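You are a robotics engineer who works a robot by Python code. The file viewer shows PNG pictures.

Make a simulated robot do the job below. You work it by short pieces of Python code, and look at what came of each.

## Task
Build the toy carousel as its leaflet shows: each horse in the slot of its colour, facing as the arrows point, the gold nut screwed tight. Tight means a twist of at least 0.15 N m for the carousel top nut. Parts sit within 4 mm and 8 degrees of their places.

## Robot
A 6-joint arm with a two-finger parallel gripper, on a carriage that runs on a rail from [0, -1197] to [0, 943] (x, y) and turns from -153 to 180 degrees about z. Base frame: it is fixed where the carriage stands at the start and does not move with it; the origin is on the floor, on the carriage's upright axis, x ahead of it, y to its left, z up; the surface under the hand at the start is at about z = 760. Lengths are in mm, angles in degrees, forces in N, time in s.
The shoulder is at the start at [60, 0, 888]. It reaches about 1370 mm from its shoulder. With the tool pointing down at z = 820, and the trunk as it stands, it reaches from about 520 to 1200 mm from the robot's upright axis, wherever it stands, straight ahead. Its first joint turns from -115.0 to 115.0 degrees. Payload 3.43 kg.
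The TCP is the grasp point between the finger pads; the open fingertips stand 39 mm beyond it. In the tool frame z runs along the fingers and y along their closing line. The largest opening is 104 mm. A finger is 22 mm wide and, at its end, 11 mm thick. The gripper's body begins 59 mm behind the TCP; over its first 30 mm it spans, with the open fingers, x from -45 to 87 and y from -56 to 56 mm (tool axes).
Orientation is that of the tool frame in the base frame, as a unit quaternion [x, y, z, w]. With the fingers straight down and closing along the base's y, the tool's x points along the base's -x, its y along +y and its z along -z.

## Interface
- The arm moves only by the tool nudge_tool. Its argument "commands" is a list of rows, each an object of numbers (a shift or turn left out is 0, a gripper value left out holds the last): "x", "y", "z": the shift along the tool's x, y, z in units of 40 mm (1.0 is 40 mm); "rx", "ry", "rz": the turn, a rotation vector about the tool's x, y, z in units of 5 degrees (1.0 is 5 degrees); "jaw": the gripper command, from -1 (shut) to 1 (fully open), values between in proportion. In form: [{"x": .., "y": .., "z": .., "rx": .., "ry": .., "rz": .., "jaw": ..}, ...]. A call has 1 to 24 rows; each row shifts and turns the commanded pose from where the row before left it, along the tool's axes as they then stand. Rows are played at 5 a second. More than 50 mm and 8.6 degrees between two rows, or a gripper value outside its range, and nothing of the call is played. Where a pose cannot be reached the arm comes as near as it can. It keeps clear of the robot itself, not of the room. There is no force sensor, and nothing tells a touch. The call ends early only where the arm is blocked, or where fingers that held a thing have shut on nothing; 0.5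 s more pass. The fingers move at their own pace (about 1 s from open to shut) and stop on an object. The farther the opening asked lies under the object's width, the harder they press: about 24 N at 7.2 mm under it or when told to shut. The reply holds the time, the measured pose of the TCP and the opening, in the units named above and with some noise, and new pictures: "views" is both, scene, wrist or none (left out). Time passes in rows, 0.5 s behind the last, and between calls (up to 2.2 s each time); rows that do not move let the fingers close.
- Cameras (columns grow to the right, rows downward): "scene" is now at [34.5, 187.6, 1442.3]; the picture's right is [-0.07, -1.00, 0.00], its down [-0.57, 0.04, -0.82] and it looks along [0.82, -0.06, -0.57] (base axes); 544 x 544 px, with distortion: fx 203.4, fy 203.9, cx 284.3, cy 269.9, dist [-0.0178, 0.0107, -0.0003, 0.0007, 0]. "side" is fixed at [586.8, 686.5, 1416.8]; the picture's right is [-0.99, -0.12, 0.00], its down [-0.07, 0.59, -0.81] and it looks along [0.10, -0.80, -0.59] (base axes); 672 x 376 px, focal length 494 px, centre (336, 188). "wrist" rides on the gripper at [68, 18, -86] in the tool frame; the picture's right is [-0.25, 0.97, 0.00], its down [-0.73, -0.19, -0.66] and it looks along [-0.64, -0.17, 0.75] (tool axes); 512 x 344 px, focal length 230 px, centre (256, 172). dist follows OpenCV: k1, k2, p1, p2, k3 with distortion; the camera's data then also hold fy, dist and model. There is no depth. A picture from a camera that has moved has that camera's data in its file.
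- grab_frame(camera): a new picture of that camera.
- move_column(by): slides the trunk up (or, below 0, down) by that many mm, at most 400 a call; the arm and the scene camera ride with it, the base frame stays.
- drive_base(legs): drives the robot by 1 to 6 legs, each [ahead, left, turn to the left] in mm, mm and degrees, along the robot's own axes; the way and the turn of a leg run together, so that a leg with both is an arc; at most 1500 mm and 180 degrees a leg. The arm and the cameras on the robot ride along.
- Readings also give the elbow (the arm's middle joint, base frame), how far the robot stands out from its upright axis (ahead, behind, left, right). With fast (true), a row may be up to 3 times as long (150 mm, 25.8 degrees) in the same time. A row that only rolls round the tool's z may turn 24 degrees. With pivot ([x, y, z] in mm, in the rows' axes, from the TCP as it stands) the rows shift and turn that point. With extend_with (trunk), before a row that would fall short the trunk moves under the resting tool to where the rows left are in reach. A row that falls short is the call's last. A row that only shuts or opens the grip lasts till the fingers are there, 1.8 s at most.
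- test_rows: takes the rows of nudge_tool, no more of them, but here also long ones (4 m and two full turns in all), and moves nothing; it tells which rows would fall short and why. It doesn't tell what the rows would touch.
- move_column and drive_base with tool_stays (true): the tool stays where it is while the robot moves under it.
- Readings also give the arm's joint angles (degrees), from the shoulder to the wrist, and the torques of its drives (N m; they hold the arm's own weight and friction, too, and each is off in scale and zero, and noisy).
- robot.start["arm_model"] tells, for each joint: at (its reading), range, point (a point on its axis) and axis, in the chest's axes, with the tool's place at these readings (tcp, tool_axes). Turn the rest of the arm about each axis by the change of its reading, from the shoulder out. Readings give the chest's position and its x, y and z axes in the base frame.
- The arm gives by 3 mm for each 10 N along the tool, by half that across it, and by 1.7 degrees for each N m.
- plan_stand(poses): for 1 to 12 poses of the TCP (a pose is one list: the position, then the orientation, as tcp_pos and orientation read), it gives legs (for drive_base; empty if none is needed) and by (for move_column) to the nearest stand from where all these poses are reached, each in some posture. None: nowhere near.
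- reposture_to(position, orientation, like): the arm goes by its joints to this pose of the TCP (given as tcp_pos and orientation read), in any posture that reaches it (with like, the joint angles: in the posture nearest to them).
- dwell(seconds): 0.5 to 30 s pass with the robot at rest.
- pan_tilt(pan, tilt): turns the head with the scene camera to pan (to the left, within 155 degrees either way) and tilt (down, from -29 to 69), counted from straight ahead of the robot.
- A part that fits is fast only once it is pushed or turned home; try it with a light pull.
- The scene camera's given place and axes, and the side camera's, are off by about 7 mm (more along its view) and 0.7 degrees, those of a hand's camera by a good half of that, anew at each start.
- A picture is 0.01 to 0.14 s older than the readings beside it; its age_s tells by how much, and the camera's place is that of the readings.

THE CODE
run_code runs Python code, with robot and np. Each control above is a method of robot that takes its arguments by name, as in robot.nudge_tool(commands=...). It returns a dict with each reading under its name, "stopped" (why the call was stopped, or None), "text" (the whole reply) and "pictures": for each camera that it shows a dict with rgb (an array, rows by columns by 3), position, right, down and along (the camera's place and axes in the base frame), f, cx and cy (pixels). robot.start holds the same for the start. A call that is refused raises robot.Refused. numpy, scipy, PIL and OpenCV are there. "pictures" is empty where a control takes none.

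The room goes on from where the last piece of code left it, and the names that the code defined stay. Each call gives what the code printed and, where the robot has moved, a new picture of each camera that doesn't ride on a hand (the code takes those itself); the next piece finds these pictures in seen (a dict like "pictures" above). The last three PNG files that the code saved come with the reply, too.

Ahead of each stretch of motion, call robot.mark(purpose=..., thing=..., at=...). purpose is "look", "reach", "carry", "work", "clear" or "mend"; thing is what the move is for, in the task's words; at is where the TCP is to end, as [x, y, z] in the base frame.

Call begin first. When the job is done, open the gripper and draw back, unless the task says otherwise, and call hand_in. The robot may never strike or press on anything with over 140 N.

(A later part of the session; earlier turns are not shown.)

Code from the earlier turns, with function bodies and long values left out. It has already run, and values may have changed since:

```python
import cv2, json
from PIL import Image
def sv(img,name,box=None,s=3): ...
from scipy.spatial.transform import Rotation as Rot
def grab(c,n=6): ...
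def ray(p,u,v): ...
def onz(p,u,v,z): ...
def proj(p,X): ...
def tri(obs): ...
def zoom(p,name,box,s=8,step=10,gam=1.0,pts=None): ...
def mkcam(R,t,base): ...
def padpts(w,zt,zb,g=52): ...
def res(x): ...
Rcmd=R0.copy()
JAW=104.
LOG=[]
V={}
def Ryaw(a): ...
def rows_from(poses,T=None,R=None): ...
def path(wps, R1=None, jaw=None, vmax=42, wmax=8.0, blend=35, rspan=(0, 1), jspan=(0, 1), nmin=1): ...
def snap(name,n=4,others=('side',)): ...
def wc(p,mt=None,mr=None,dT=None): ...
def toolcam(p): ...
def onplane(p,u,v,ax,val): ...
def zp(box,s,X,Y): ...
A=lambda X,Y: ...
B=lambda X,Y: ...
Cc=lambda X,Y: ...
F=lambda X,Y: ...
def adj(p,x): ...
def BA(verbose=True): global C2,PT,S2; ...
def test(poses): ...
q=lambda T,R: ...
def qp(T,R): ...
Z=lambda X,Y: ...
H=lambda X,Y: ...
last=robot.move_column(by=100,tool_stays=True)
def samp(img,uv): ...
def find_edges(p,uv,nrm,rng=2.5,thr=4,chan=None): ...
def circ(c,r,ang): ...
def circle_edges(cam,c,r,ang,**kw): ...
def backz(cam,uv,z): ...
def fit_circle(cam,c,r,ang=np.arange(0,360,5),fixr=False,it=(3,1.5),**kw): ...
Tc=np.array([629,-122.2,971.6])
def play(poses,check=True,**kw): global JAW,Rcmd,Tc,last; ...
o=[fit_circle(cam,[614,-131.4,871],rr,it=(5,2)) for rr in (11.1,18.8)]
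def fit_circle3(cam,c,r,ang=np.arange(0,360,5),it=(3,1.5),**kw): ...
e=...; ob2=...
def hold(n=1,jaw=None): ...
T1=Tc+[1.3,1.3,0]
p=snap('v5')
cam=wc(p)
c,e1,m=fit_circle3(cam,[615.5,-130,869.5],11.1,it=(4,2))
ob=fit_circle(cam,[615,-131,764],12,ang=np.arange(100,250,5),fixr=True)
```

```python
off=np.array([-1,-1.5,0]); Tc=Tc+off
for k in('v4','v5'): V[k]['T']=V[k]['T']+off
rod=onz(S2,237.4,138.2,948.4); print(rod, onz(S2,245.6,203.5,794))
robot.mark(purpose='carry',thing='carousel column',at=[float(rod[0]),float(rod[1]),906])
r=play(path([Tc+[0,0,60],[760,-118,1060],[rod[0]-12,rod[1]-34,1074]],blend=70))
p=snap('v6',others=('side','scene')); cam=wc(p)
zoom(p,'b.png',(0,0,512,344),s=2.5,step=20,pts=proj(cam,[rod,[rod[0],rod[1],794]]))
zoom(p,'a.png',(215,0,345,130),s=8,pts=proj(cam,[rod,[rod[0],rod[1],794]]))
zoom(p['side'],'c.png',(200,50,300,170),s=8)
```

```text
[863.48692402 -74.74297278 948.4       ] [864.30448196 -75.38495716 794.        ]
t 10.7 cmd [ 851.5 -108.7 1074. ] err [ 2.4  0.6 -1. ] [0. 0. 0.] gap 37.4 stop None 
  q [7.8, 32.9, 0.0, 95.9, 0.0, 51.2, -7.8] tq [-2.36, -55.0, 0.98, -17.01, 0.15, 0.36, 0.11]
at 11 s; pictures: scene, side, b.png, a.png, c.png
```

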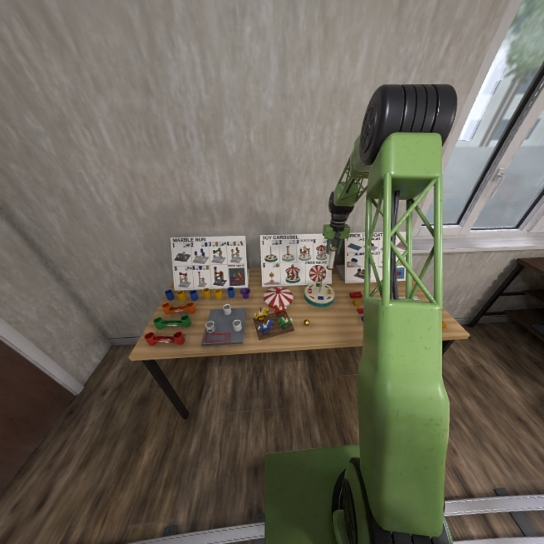

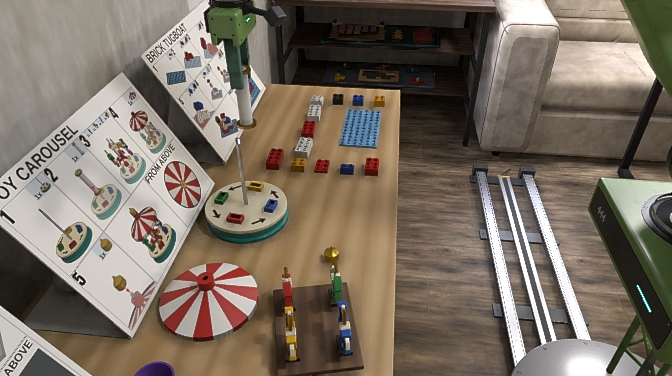

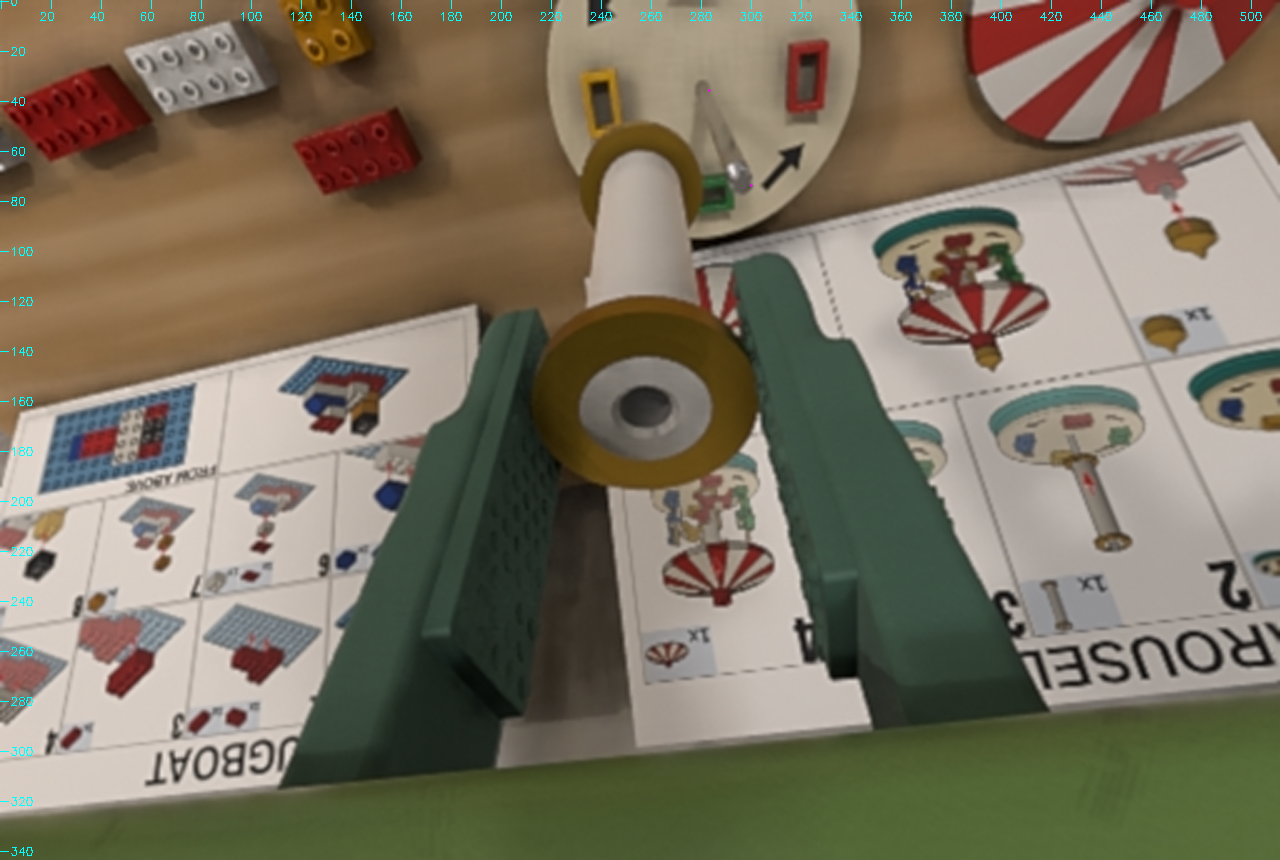

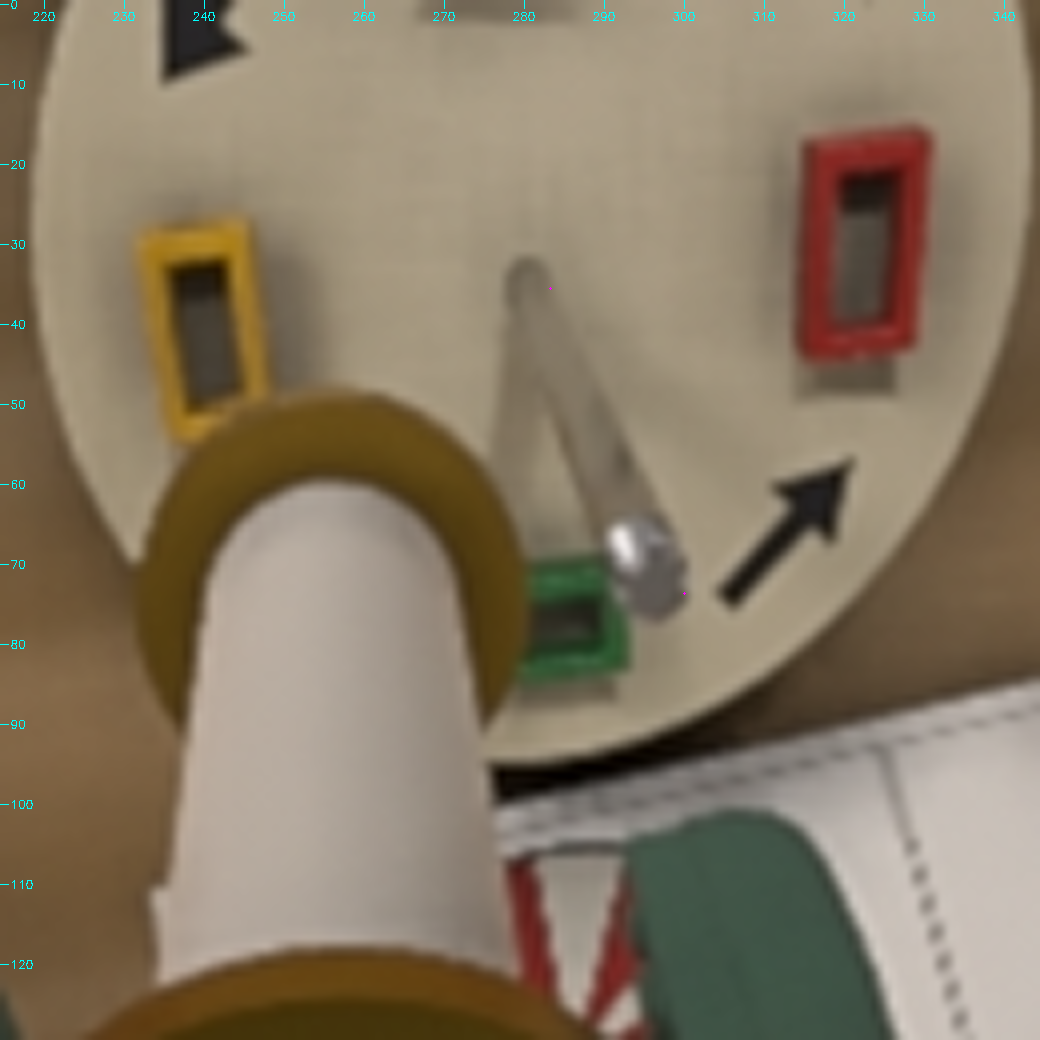

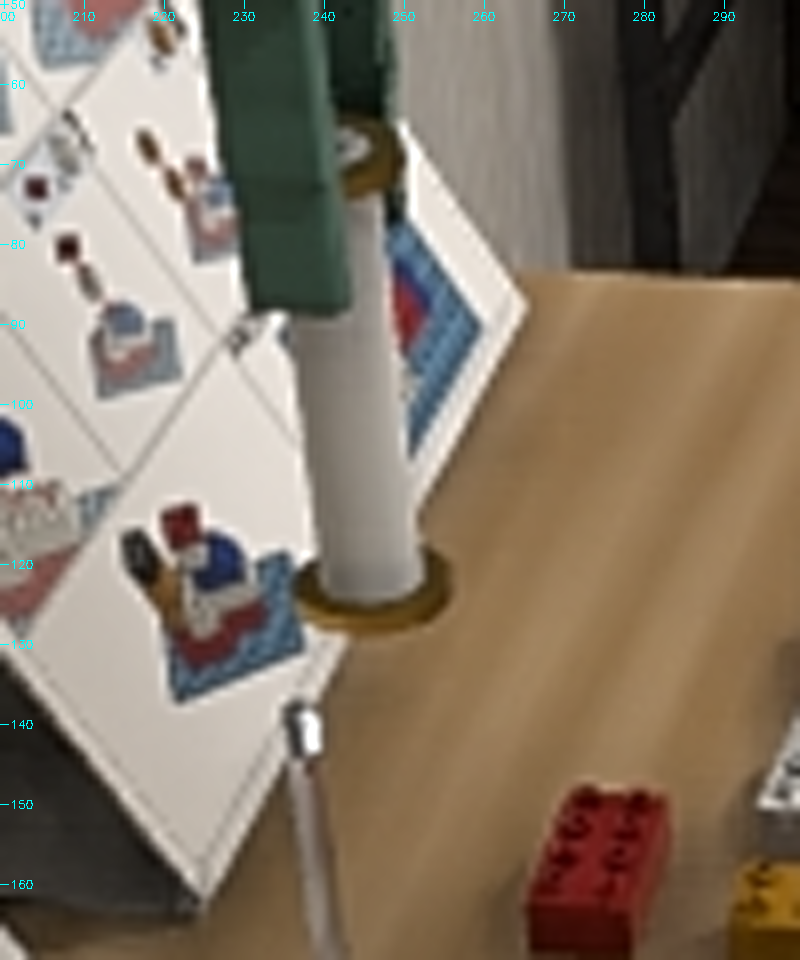

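```python
p=V['v6']; cam=wc(p)
ct,e1,m=fit_circle3(cam,Tc+[.5,-.2,-2.6],11.1,it=(4,2)); print('top white',(ct-Tc).round(2),m)
ob=fit_circle(cam,Tc+[-.5,-.6,-108],12,ang=np.arange(100,250,5),fixr=True); print('tube foot',(ob[0]-Tc).round(2),ob[3])
ob2=fit_circle(cam,Tc+[-.5,-.6,-111.5],19,ang=np.arange(60,290,5)); print('flange foot',(ob2[0]-Tc).round(2),ob2[1],ob2[3])
print('rod top',onz(cam,296.2,72.8,948.4))
rt=fit_circle(cam,onz(cam,296.2,72.8,948.4),3.3,ang=np.arange(-70,130,10),it=(1.5,1)); print(rt[0],rt[1],rt[3])
dk=fit_circle(cam,onz(cam,280.5,35,794),82,ang=np.r_[-135:-50:2,0:110:2]); print('deck',dk[0],dk[1],dk[3])
for k in ['v1']:
    d1=fit_circle(wc(V[k]),[783,-122,794],82,ang=np.r_[-100:80:2]); print(k,d1[0],d1[1],d1[3])
d3=fit_circle(wc(V['v3']),[864,-75,794],82,ang=np.r_[-180:-30:2]); print('v3',d3[0],d3[1],d3[3])
sc=dict(S2); sc['rgb']=p['side']['rgb']
ds=fit_circle(sc,[864,-75,794],82,ang=np.r_[0:360:2],it=(1.5,1)); print('side',ds[0],ds[1],ds[3])
fs=fit_circle(sc,Tc+[0,0,-112],19,ang=np.r_[20:200:5],fixr=True,it=(2,1)); print('side flange',fs[0],fs[3])
zoom(p,'a.png',(215,0,345,130),s=8,pts=np.vstack([ob[2],ob2[2],rt[2],dk[2]]))
zoom(sc,'c.png',(195,100,300,245),s=8,pts=np.vstack([ds[2],fs[2]]))
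print('leafL',proj(cam,PT['leafL']),F(1250,120),'tugL',proj(cam,PT['tugL']),F(477,305))
```

```text
top white [ 0.6  -0.2  -2.63] 0.029861755712545346
tube foot [  -0.49   -0.63 -108.  ] 0.0357394495544856
flange foot [   0.14   -0.77 -111.5 ] 19.15384552481781 0.19791855342892362
rod top [861.93611316 -77.72671017 948.4       ]
[861.69597318 -77.90328425 948.4       ] 3.9885151376803614 0.12301515192238766
deck [861.68129521 -78.59447214 794.        ] 82.15069568485343 0.14014366825509939
v1 [ 781.96014095 -122.56985117  794.        ] 82.15367649048136 0.0973672278998805
v3 [860.16207379 -79.08773825 794.        ] 81.62291294587145 0.3693130949400967
side [863.30936824 -74.40095512 794.        ] 82.55315935227583 0.23931116497155358
side flange [ 853.78887101 -105.3863404   962.        ] 0.29644892049491567
leafL [[498.66571049  49.21675433]] (499.5, 47.5) tugL [[191.33892079 121.84516379]] (190.3, 121.5)
at 11 s; pictures: a.png, c.png
```

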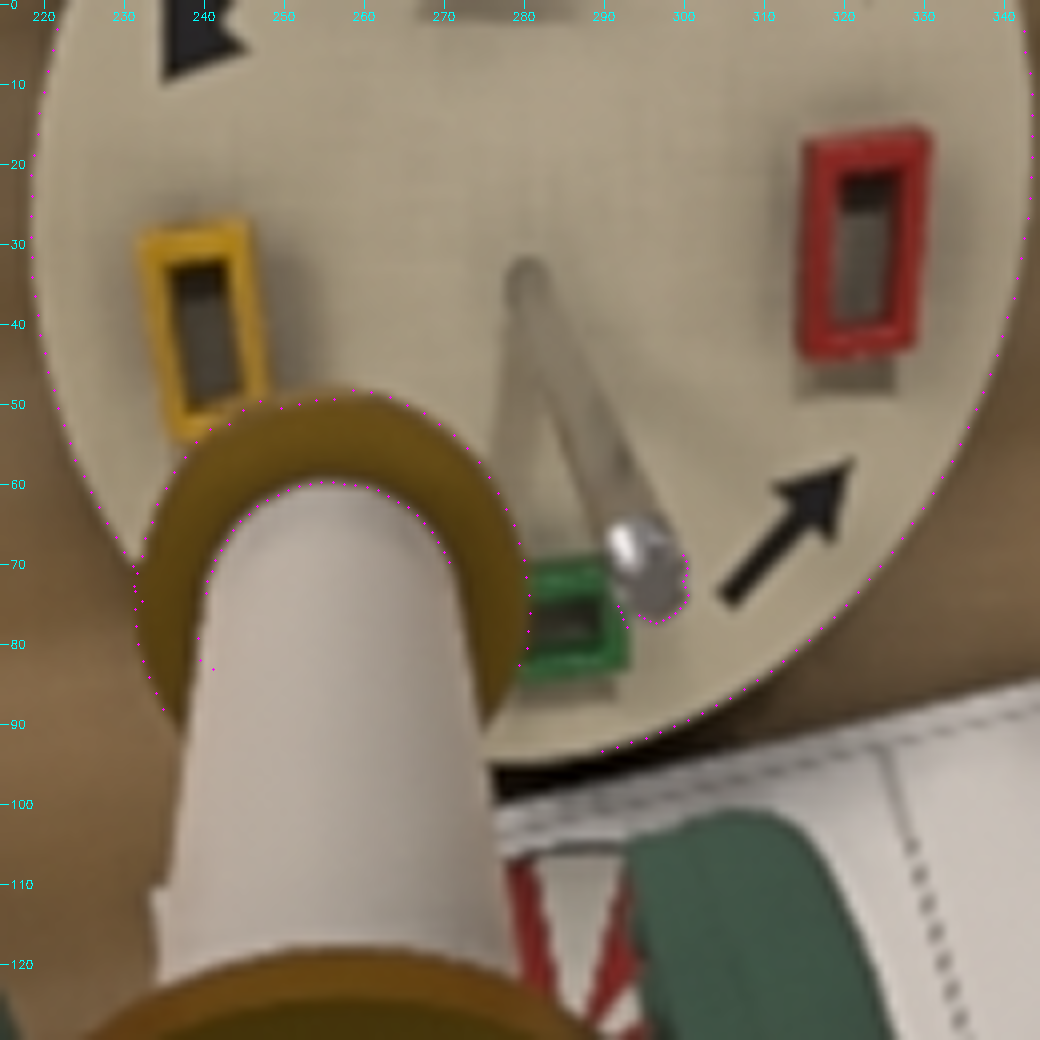

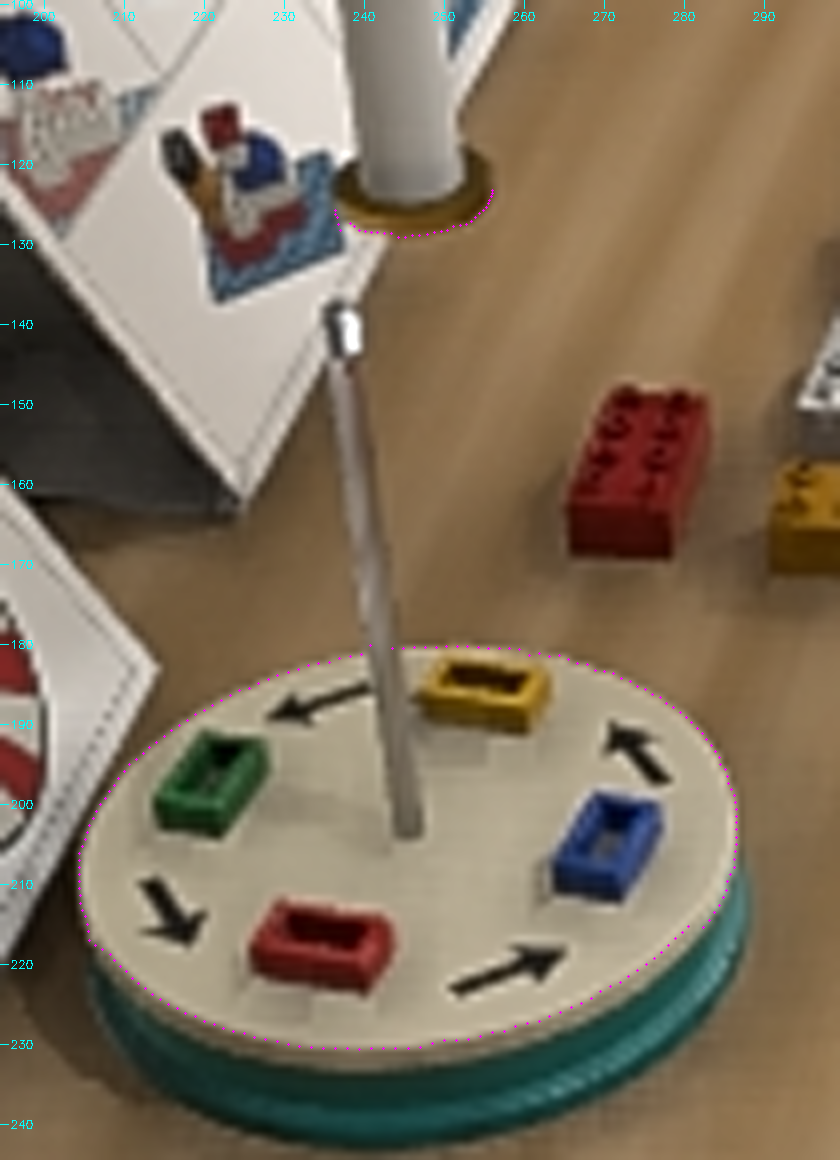

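```python
r=play(path([Tc+[10.4,31.5,-6]],vmax=25))
p=snap('v7'); cam=wc(p)
ob=fit_circle(cam,Tc+[-.5,-.6,-108],12,ang=np.arange(100,250,5),fixr=True); print('tube foot',ob[0].round(2),(ob[0]-Tc).round(2),ob[3])
dk=fit_circle(cam,[861.7,-78.5,794],82.15,ang=np.r_[-125:-50:2,30:110:2]); print('deck',dk[0],dk[1],dk[3])
sc=dict(S2); sc['rgb']=p['side']['rgb']
fs=fit_circle(sc,Tc+[2,3,-112],19,ang=np.r_[20:200:5],fixr=True,it=(2,1)); print('side flange',fs[0],fs[3])
zoom(p,'a.png',(185,0,325,130),s=8,pts=np.vstack([ob[2],dk[2]]))
zoom(sc,'c.png',(205,90,275,180),s=12,pts=np.vstack([fs[2],proj(S2,[[863.4,-74.6,z] for z in range(860,1040,5)])]))
```

```text
t 11.7 cmd [ 861.9  -77.2 1068. ] err [ 2.4  0.4 -0.1] [0. 0. 0.] gap 37.4 stop None 
  q [5.4, 33.6, 0.0, 95.4, 0.0, 51.0, -5.5] tq [-2.16, -57.56, -1.1, -17.32, 0.06, 0.22, 0.15]
tube foot [861.39 -77.87 960.  ] [  -0.5    -0.63 -108.  ] 0.04429072089707642
deck [862.06391951 -78.1607764  794.        ] 82.19157098228727 0.09384778954380124
side flange [863.27328709 -73.83490759 956.        ] 0.413404749963707
at 12 s; pictures: scene, side, a.png, c.png
```

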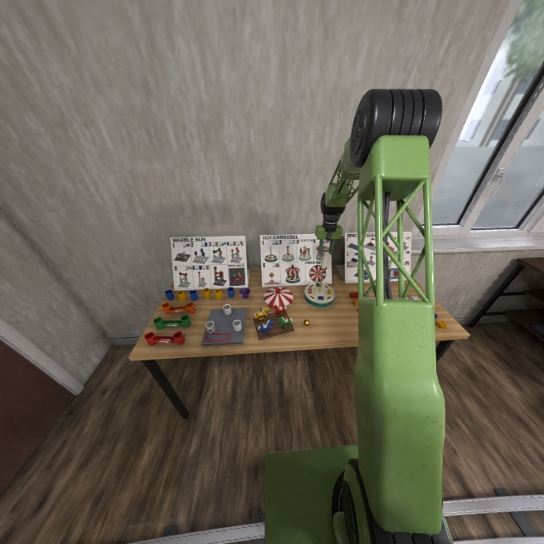

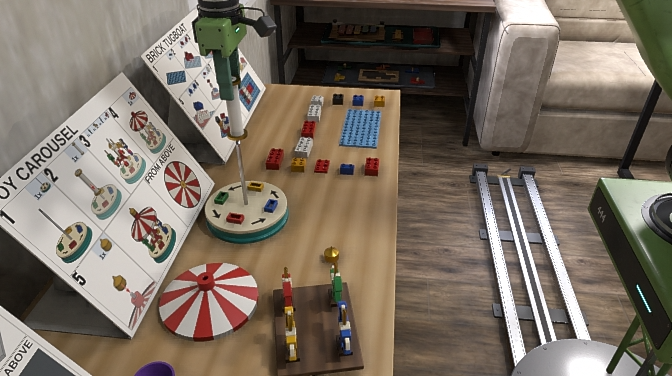

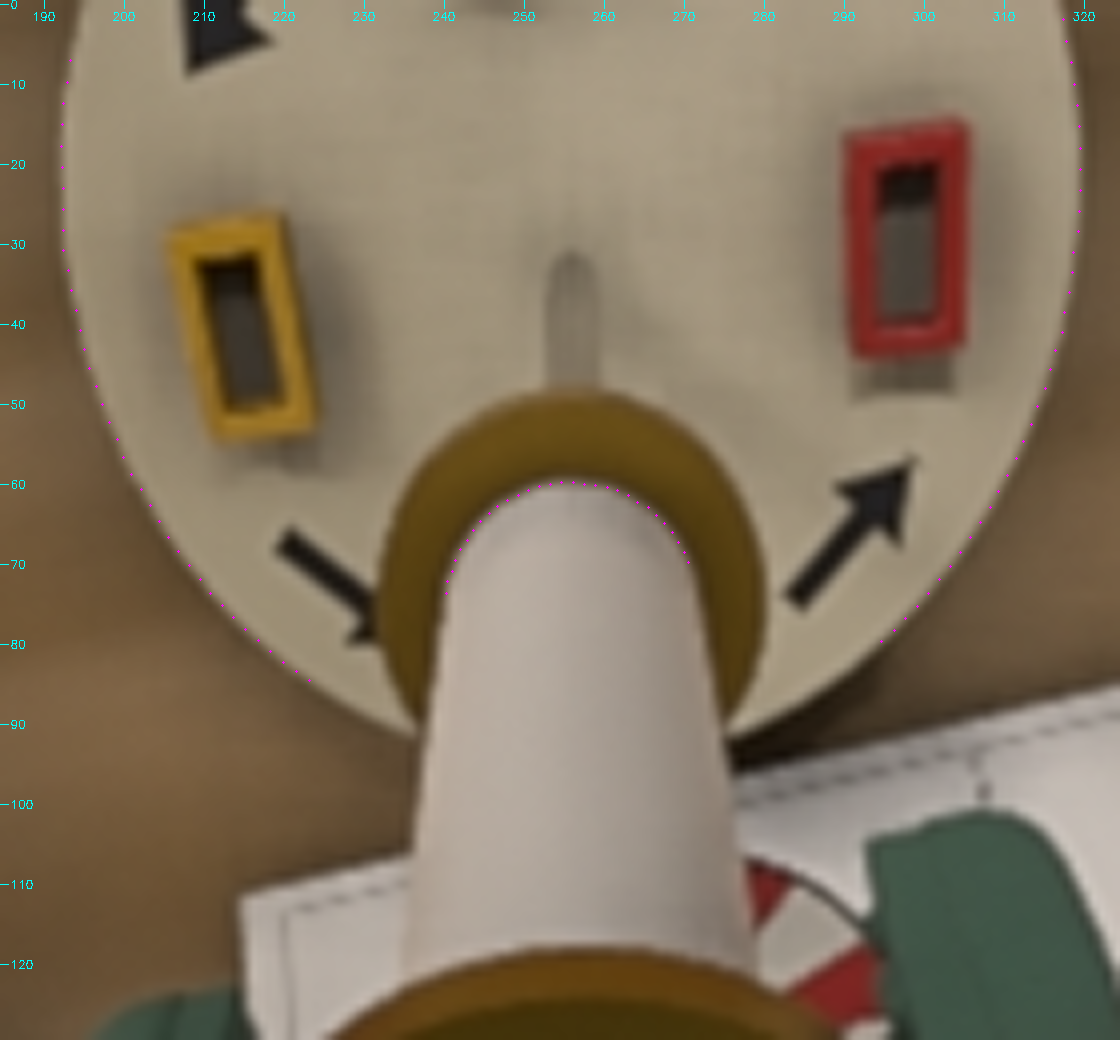

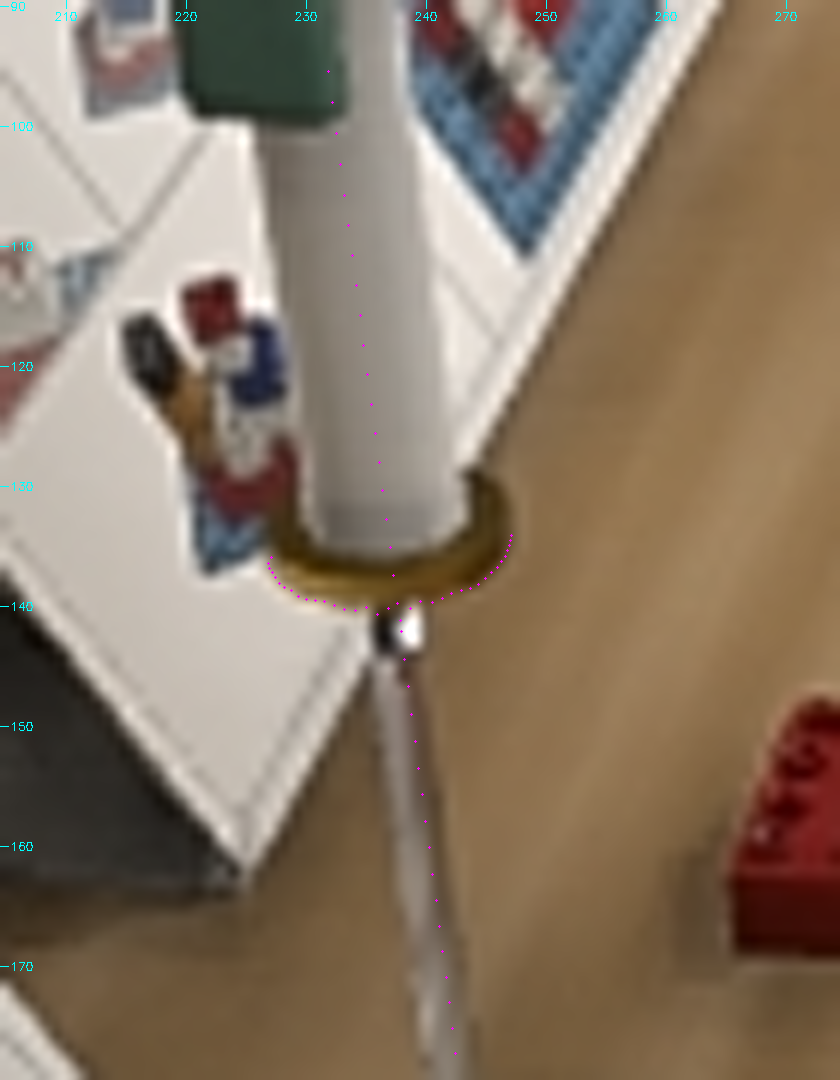

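```python
r=play(path([Tc+[.3,.3,-3],Tc+[.3,.3,-22]],vmax=6))
p=snap('v8'); cam=wc(p)
ct,e1,m=fit_circle3(cam,Tc+[.5,-.2,-2.6],11.1,it=(4,2)); print('top white',(ct-Tc).round(2),m)
ob=fit_circle(cam,Tc+[-.5,-.6,-108],12,ang=np.arange(100,250,5),fixr=True); print('tube foot',ob[0].round(2),(ob[0]-Tc).round(2),ob[3])
dk=fit_circle(cam,[861.7,-78.5,794],82.15,ang=np.r_[-125:-50:2,30:110:2]); print('deck',dk[0],dk[1],dk[3])
zoom(p,'b.png',(0,0,512,344),s=2,step=20)
zoom(p['side'],'c.png',(205,90,275,180),s=8)
```

```text
t 13.3 cmd [ 862.2  -76.9 1046. ] err [ 1.6 -0.2 -0.1] [0.11 0.   0.  ] gap 37.4 stop None 
  q [5.5, 34.6, 0.0, 96.6, 0.1, 48.8, -5.5] tq [-2.51, -58.95, 1.68, -16.43, -0.2, -0.08, 0.15]
top white [ 0.3  -0.14 -2.27] 0.03571953999573285
tube foot [863.09 -77.69 938.  ] [   0.91   -0.75 -108.  ] 0.038373787404402115
deck [862.80492286 -78.10335756 794.        ] 82.10309149977233 0.07622299412375355
at 13 s; pictures: scene, side, b.png, c.png
```

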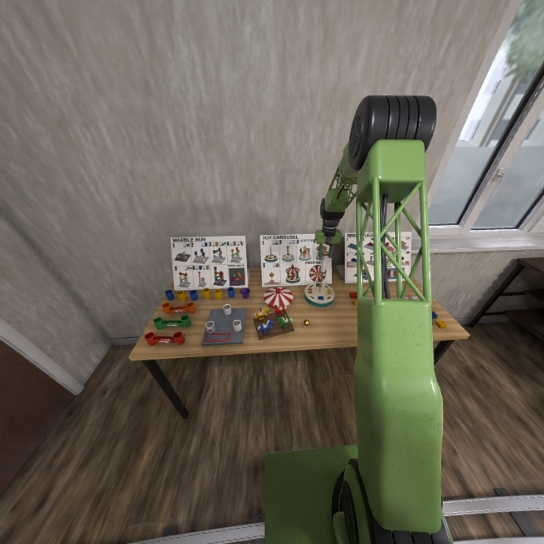

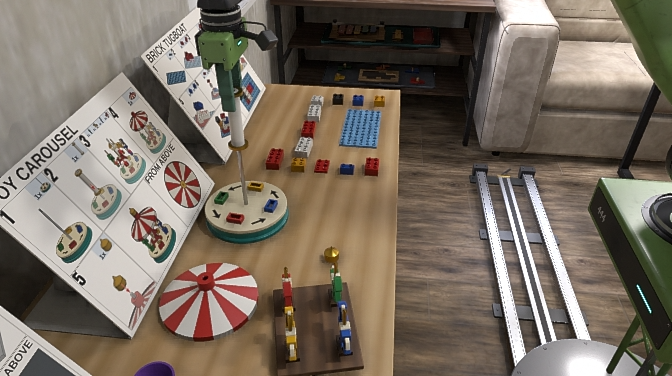

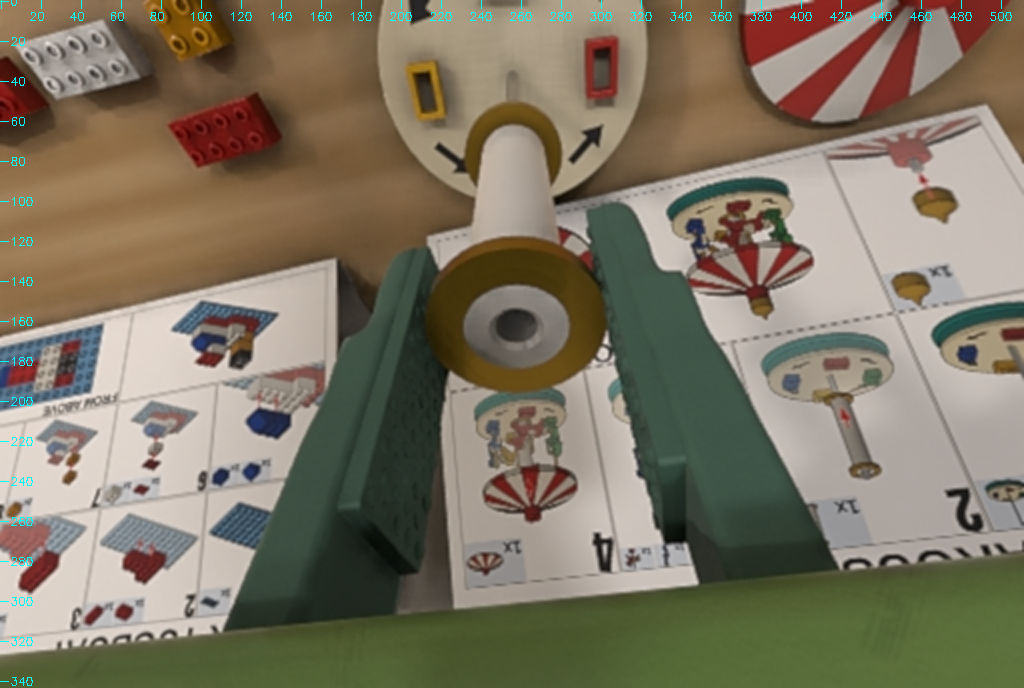

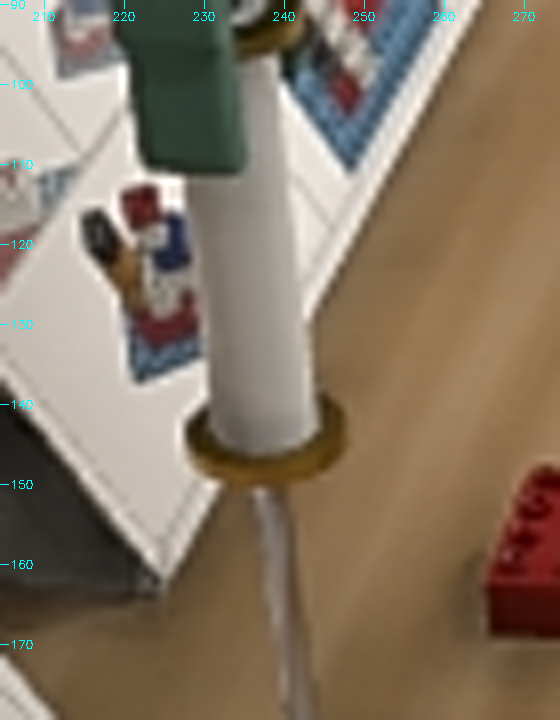

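```python
r=play(path([Tc+[1.5,-.1,-25],[Tc[0]+1.5,Tc[1]-.1,925]],vmax=15))
p=snap('v9'); cam=wc(p)
ct,e1,m=fit_circle3(cam,Tc+[.5,-.2,-2.6],11.1,it=(4,2)); print('top white',(ct-Tc).round(2),m)
ob=fit_circle(cam,Tc+[-.5,-.6,-108],12,ang=np.arange(100,250,5),fixr=True); print('tube foot',ob[0].round(2),(ob[0]-Tc).round(2),ob[3])
dk=fit_circle(cam,[863,-78,794],82.15,ang=np.r_[-135:-60:2,50:110:2]); print('deck',dk[0],dk[1],dk[3])
zoom(p,'b.png',(0,0,512,344),s=2.5,step=20,pts=dk[2])
zoom(p['side'],'c.png',(195,110,300,245),s=7)
```

```text
t 15.7 cmd [863.7 -77.  925. ] err [1.  0.2 0.5] [0. 0. 0.] gap 37.4 stop None 
  q [5.4, 41.2, 0.0, 101.0, 0.1, 37.7, -5.4] tq [-2.64, -60.6, 0.48, -13.39, 0.19, 0.33, -0.1]
top white [ 0.59 -0.16 -2.63] 0.04158174909113299
tube foot [863.92 -77.69 817.  ] [   0.23   -0.65 -108.  ] 0.0569143625860411
deck [862.91174485 -78.18753951 794.        ] 81.47234566513443 0.08100776914402985
at 16 s; pictures: scene, side, b.png, c.png
```

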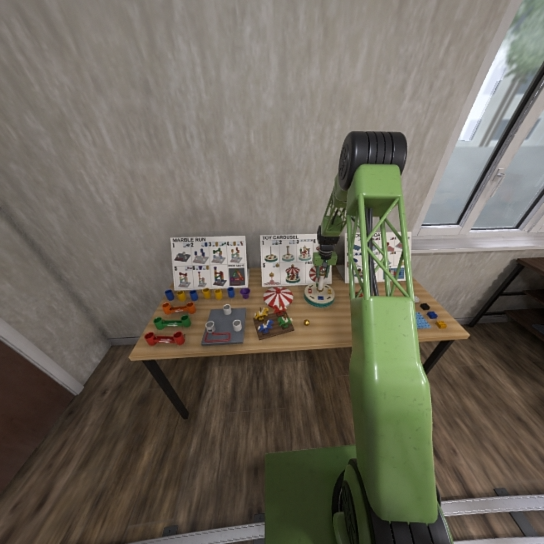

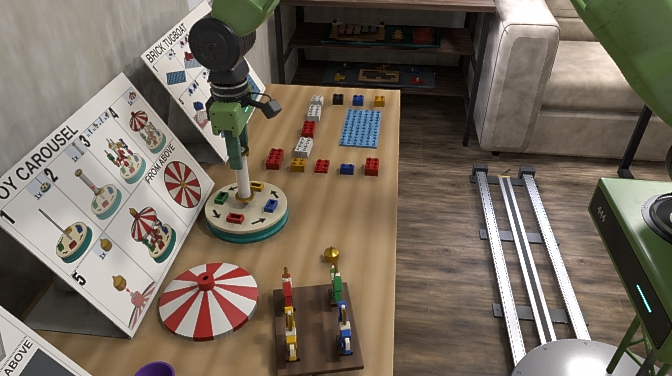

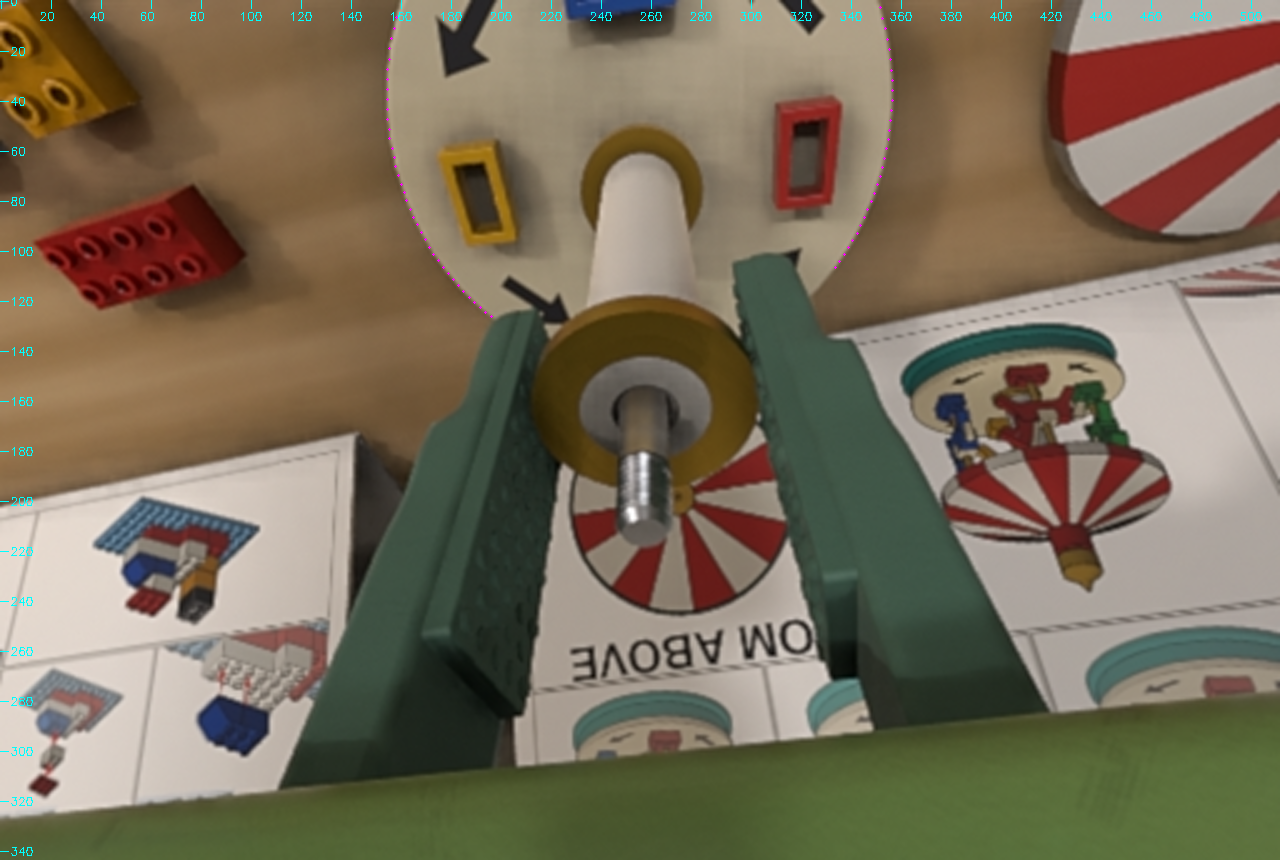

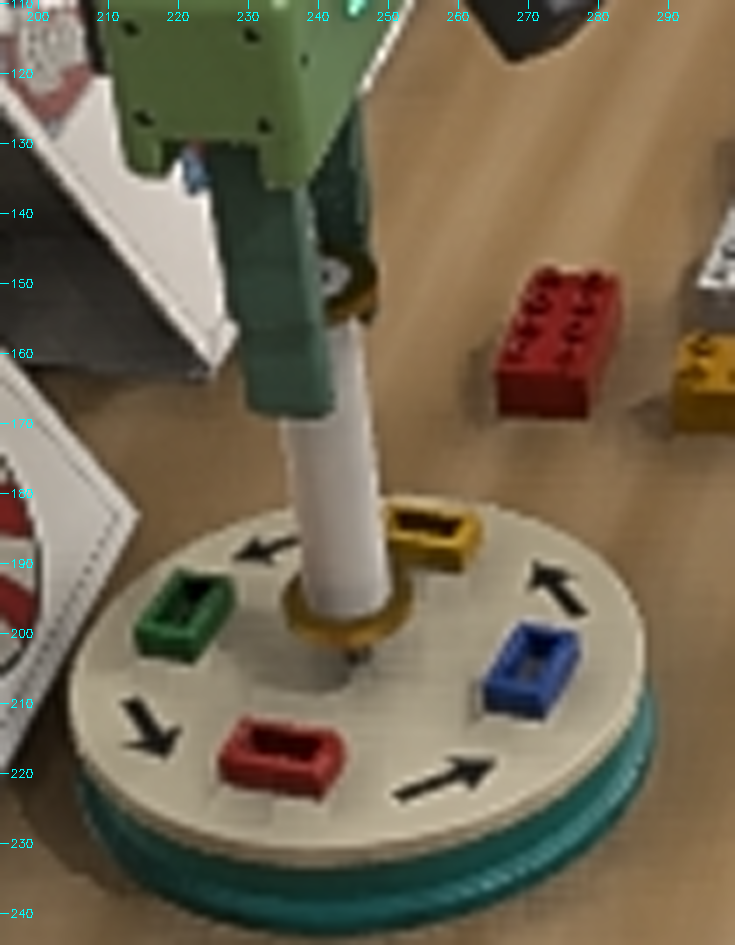

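```python
r=play(path([[Tc[0],Tc[1],902.5]],vmax=9))
p=snap('v10'); cam=wc(p)
ct,e1,m=fit_circle3(cam,Tc+[.5,-.2,-2.6],11.1,it=(4,2)); print('top white',(ct-Tc).round(2),m)
ob=fit_circle(cam,Tc+[-.5,-.6,-108],12,ang=np.arange(100,250,5),fixr=True); print('tube foot',ob[0].round(2),(ob[0]-Tc).round(2),ob[3])
dk=fit_circle(cam,[863,-78,790.5],83,ang=np.r_[-135:-60:2,50:110:2]); print('deck',dk[0],dk[1],dk[3])
for k in ['v9','v8','v7']:
    d=fit_circle(wc(V[k]),[863,-78,790.5],83,ang=np.r_[-135:-60:2,50:110:2]); print(k,d[0],d[1],d[3])
zoom(p,'b.png',(0,0,512,344),s=2.5,step=20,pts=dk[2])
zoom(p,'a.png',(150,0,360,130),s=6)
zoom(p['side'],'c.png',(195,110,300,245),s=7)
```

```text
t 16.9 cmd [863.7 -77.  902.5] err [0.9 0.5 2.8] [ 0.11 -0.11  0.  ] gap 37.4 stop None 
  q [5.4, 42.4, 0.0, 101.5, 0.1, 35.9, -5.5] tq [-1.57, -53.82, 0.06, -9.43, -0.05, 0.73, -0.36]
top white [ 0.8  -0.21 -2.8 ] 0.04126870199046273
tube foot [863.16 -77.53 794.5 ] [  -0.53   -0.49 -108.  ] 0.04472585122874584
deck [862.17883625 -77.40059041 790.5       ] 81.43070656597453 0.06359485064250237
v9 [863.90395293 -78.45267237 790.5       ] 82.87474165553668 0.08541143751642011
v8 [863.54214974 -78.27702802 790.5       ] 82.99070690434058 0.07039659035010004
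v7 [862.77696752 -78.31735613 790.5       ] 83.02056099072081 0.09853957462244978
at 17 s; pictures: scene, side, b.png, a.png, c.png
```

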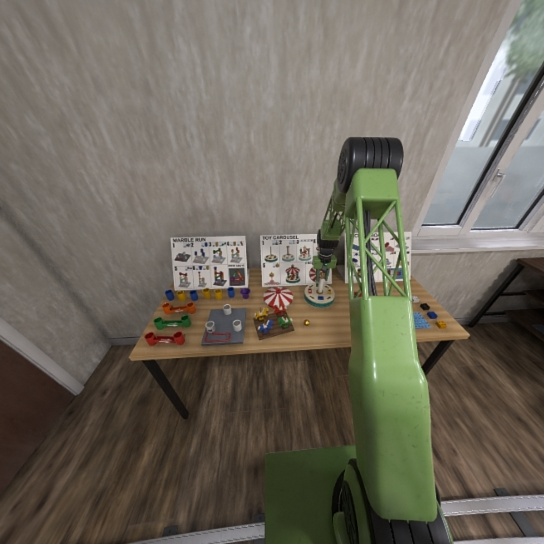

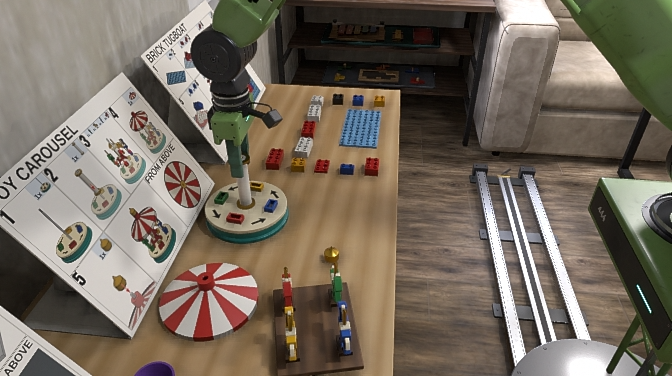

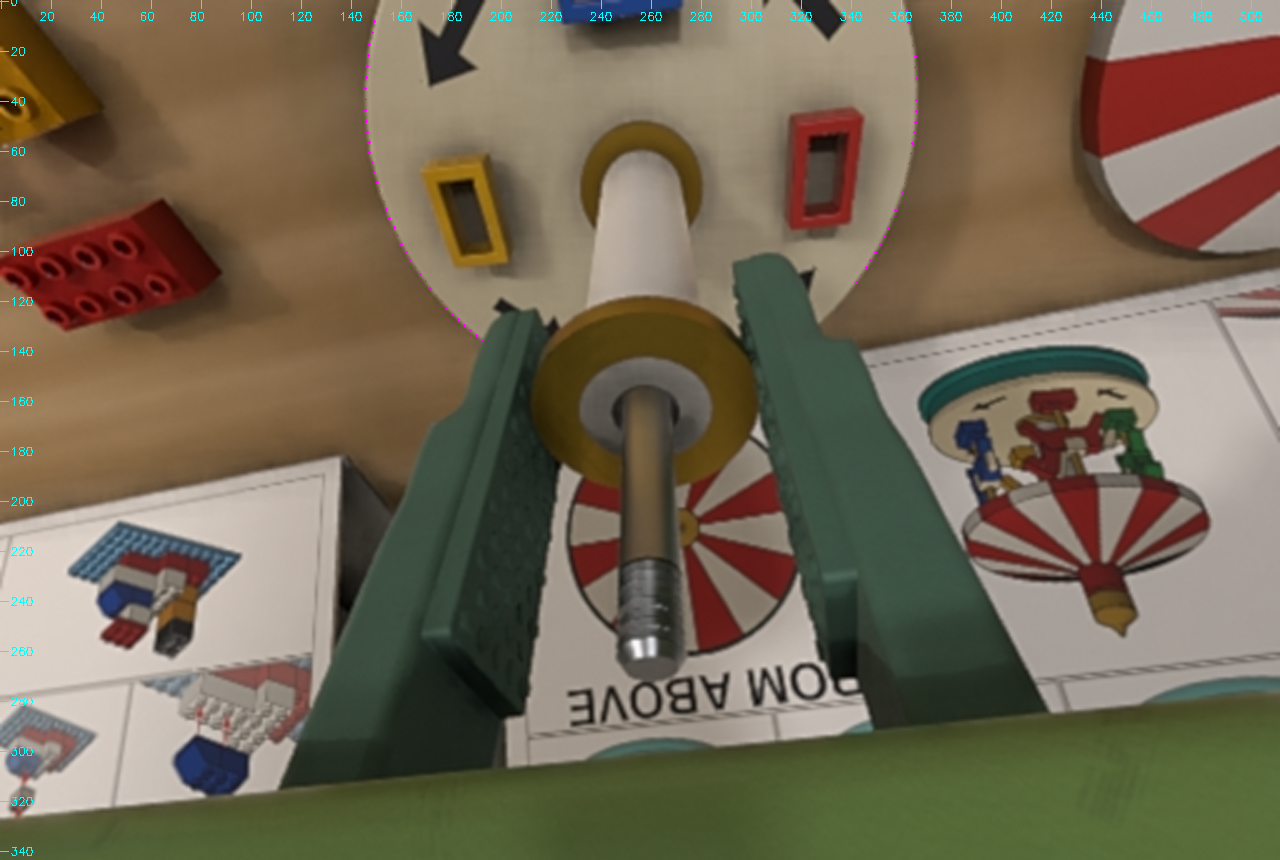

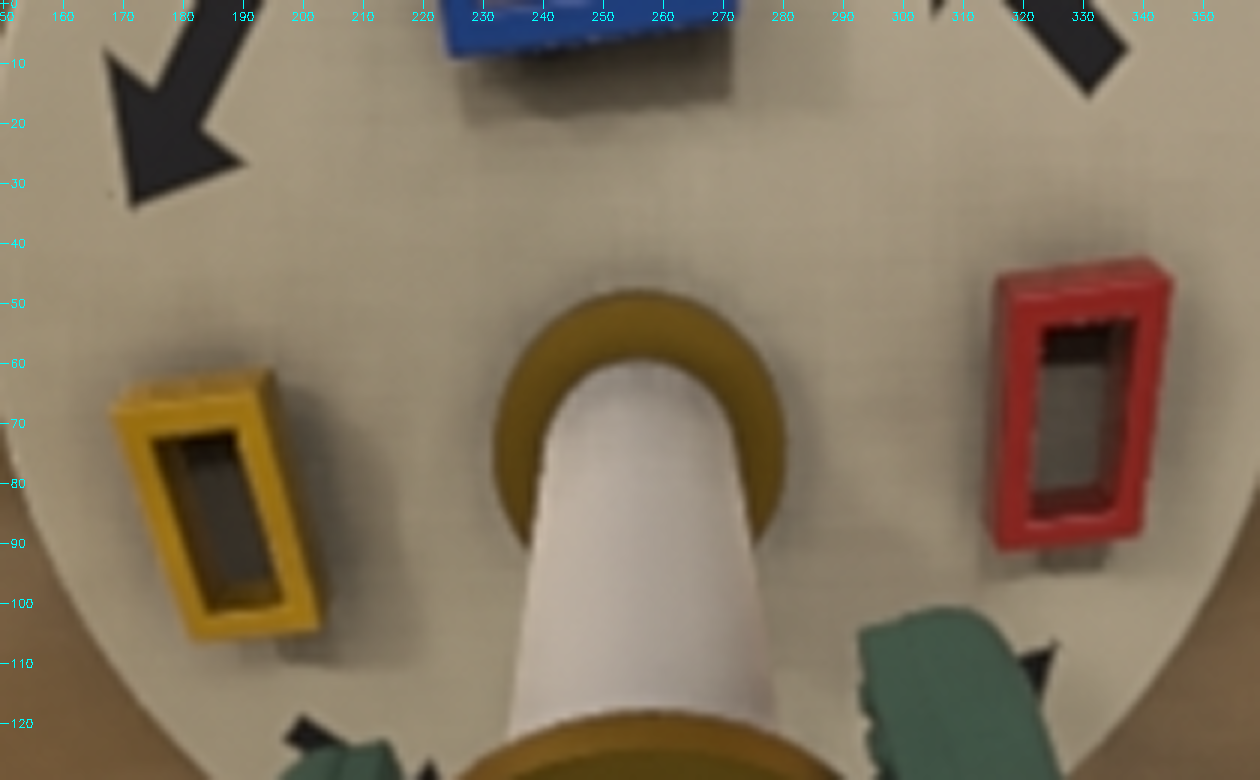

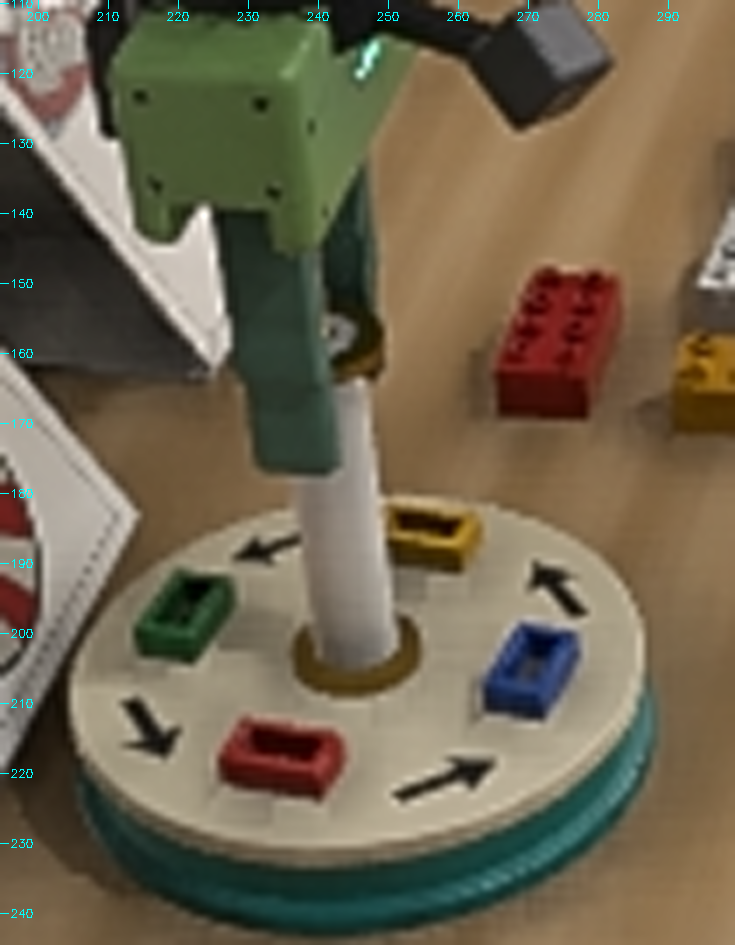

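```python
V['v10']['T']=V['v10']['T']+[0,0,3.0]
Xt,e=tri([(S2,124.5,73),(C2,333.5,217.2)]); print(Xt,e)
o=PT['leafR']; ey=(PT['leafL']-o); ey/=np.linalg.norm(ey); ez=Xt-o; ez-=ey*(ez@ey); print(np.linalg.norm(ez)); ez/=np.linalg.norm(ez); print(ez)
PL={'leaf':(o-ey*520-ez*15,ey,ez,960,330),'table':(np.array([540,-480,779.]),np.array([0,1.,0]),np.array([1.,0,0]),330,420)}
def ortho(cam,pl,res=1.0):
    o,a,b,w,h=pl; u,v=np.meshgrid(np.arange(0,w,res),np.arange(0,h,res)); X=o+u[...,None]*a+v[...,None]*b
    uv=proj(cam,X.reshape(-1,3)).reshape(u.shape+(2,)).astype(np.float32)
    uv[((X-cam['position'])@cam['along'])<1]=-10
    return cv2.remap(np.ascontiguousarray(cam['rgb']),uv[...,0],uv[...,1],cv2.INTER_CUBIC),uv
keys=['v0','v1','v3','v4','v6','v7','v8','v9','v10']
cams={k:wc(V[k]) for k in keys}; cams['S']=dict(S2,rgb=V['v4']['side']['rgb'])
O={k:ortho(cams[k],PL['leaf'])[0] for k in cams}
Image.fromarray(np.vstack([O[k] for k in ['v0','v1','v6','v9','S']])[::-1,::-1]).save('a.png')
```

```text
[1112.04465876 -177.30712803 1022.45857856] [array([-0.5, -1.3]), array([-0.1,  0.4])]
298.34494897950026
[0.48971744 0.00100515 0.87188062]
at 17 s; pictures: a.png
```

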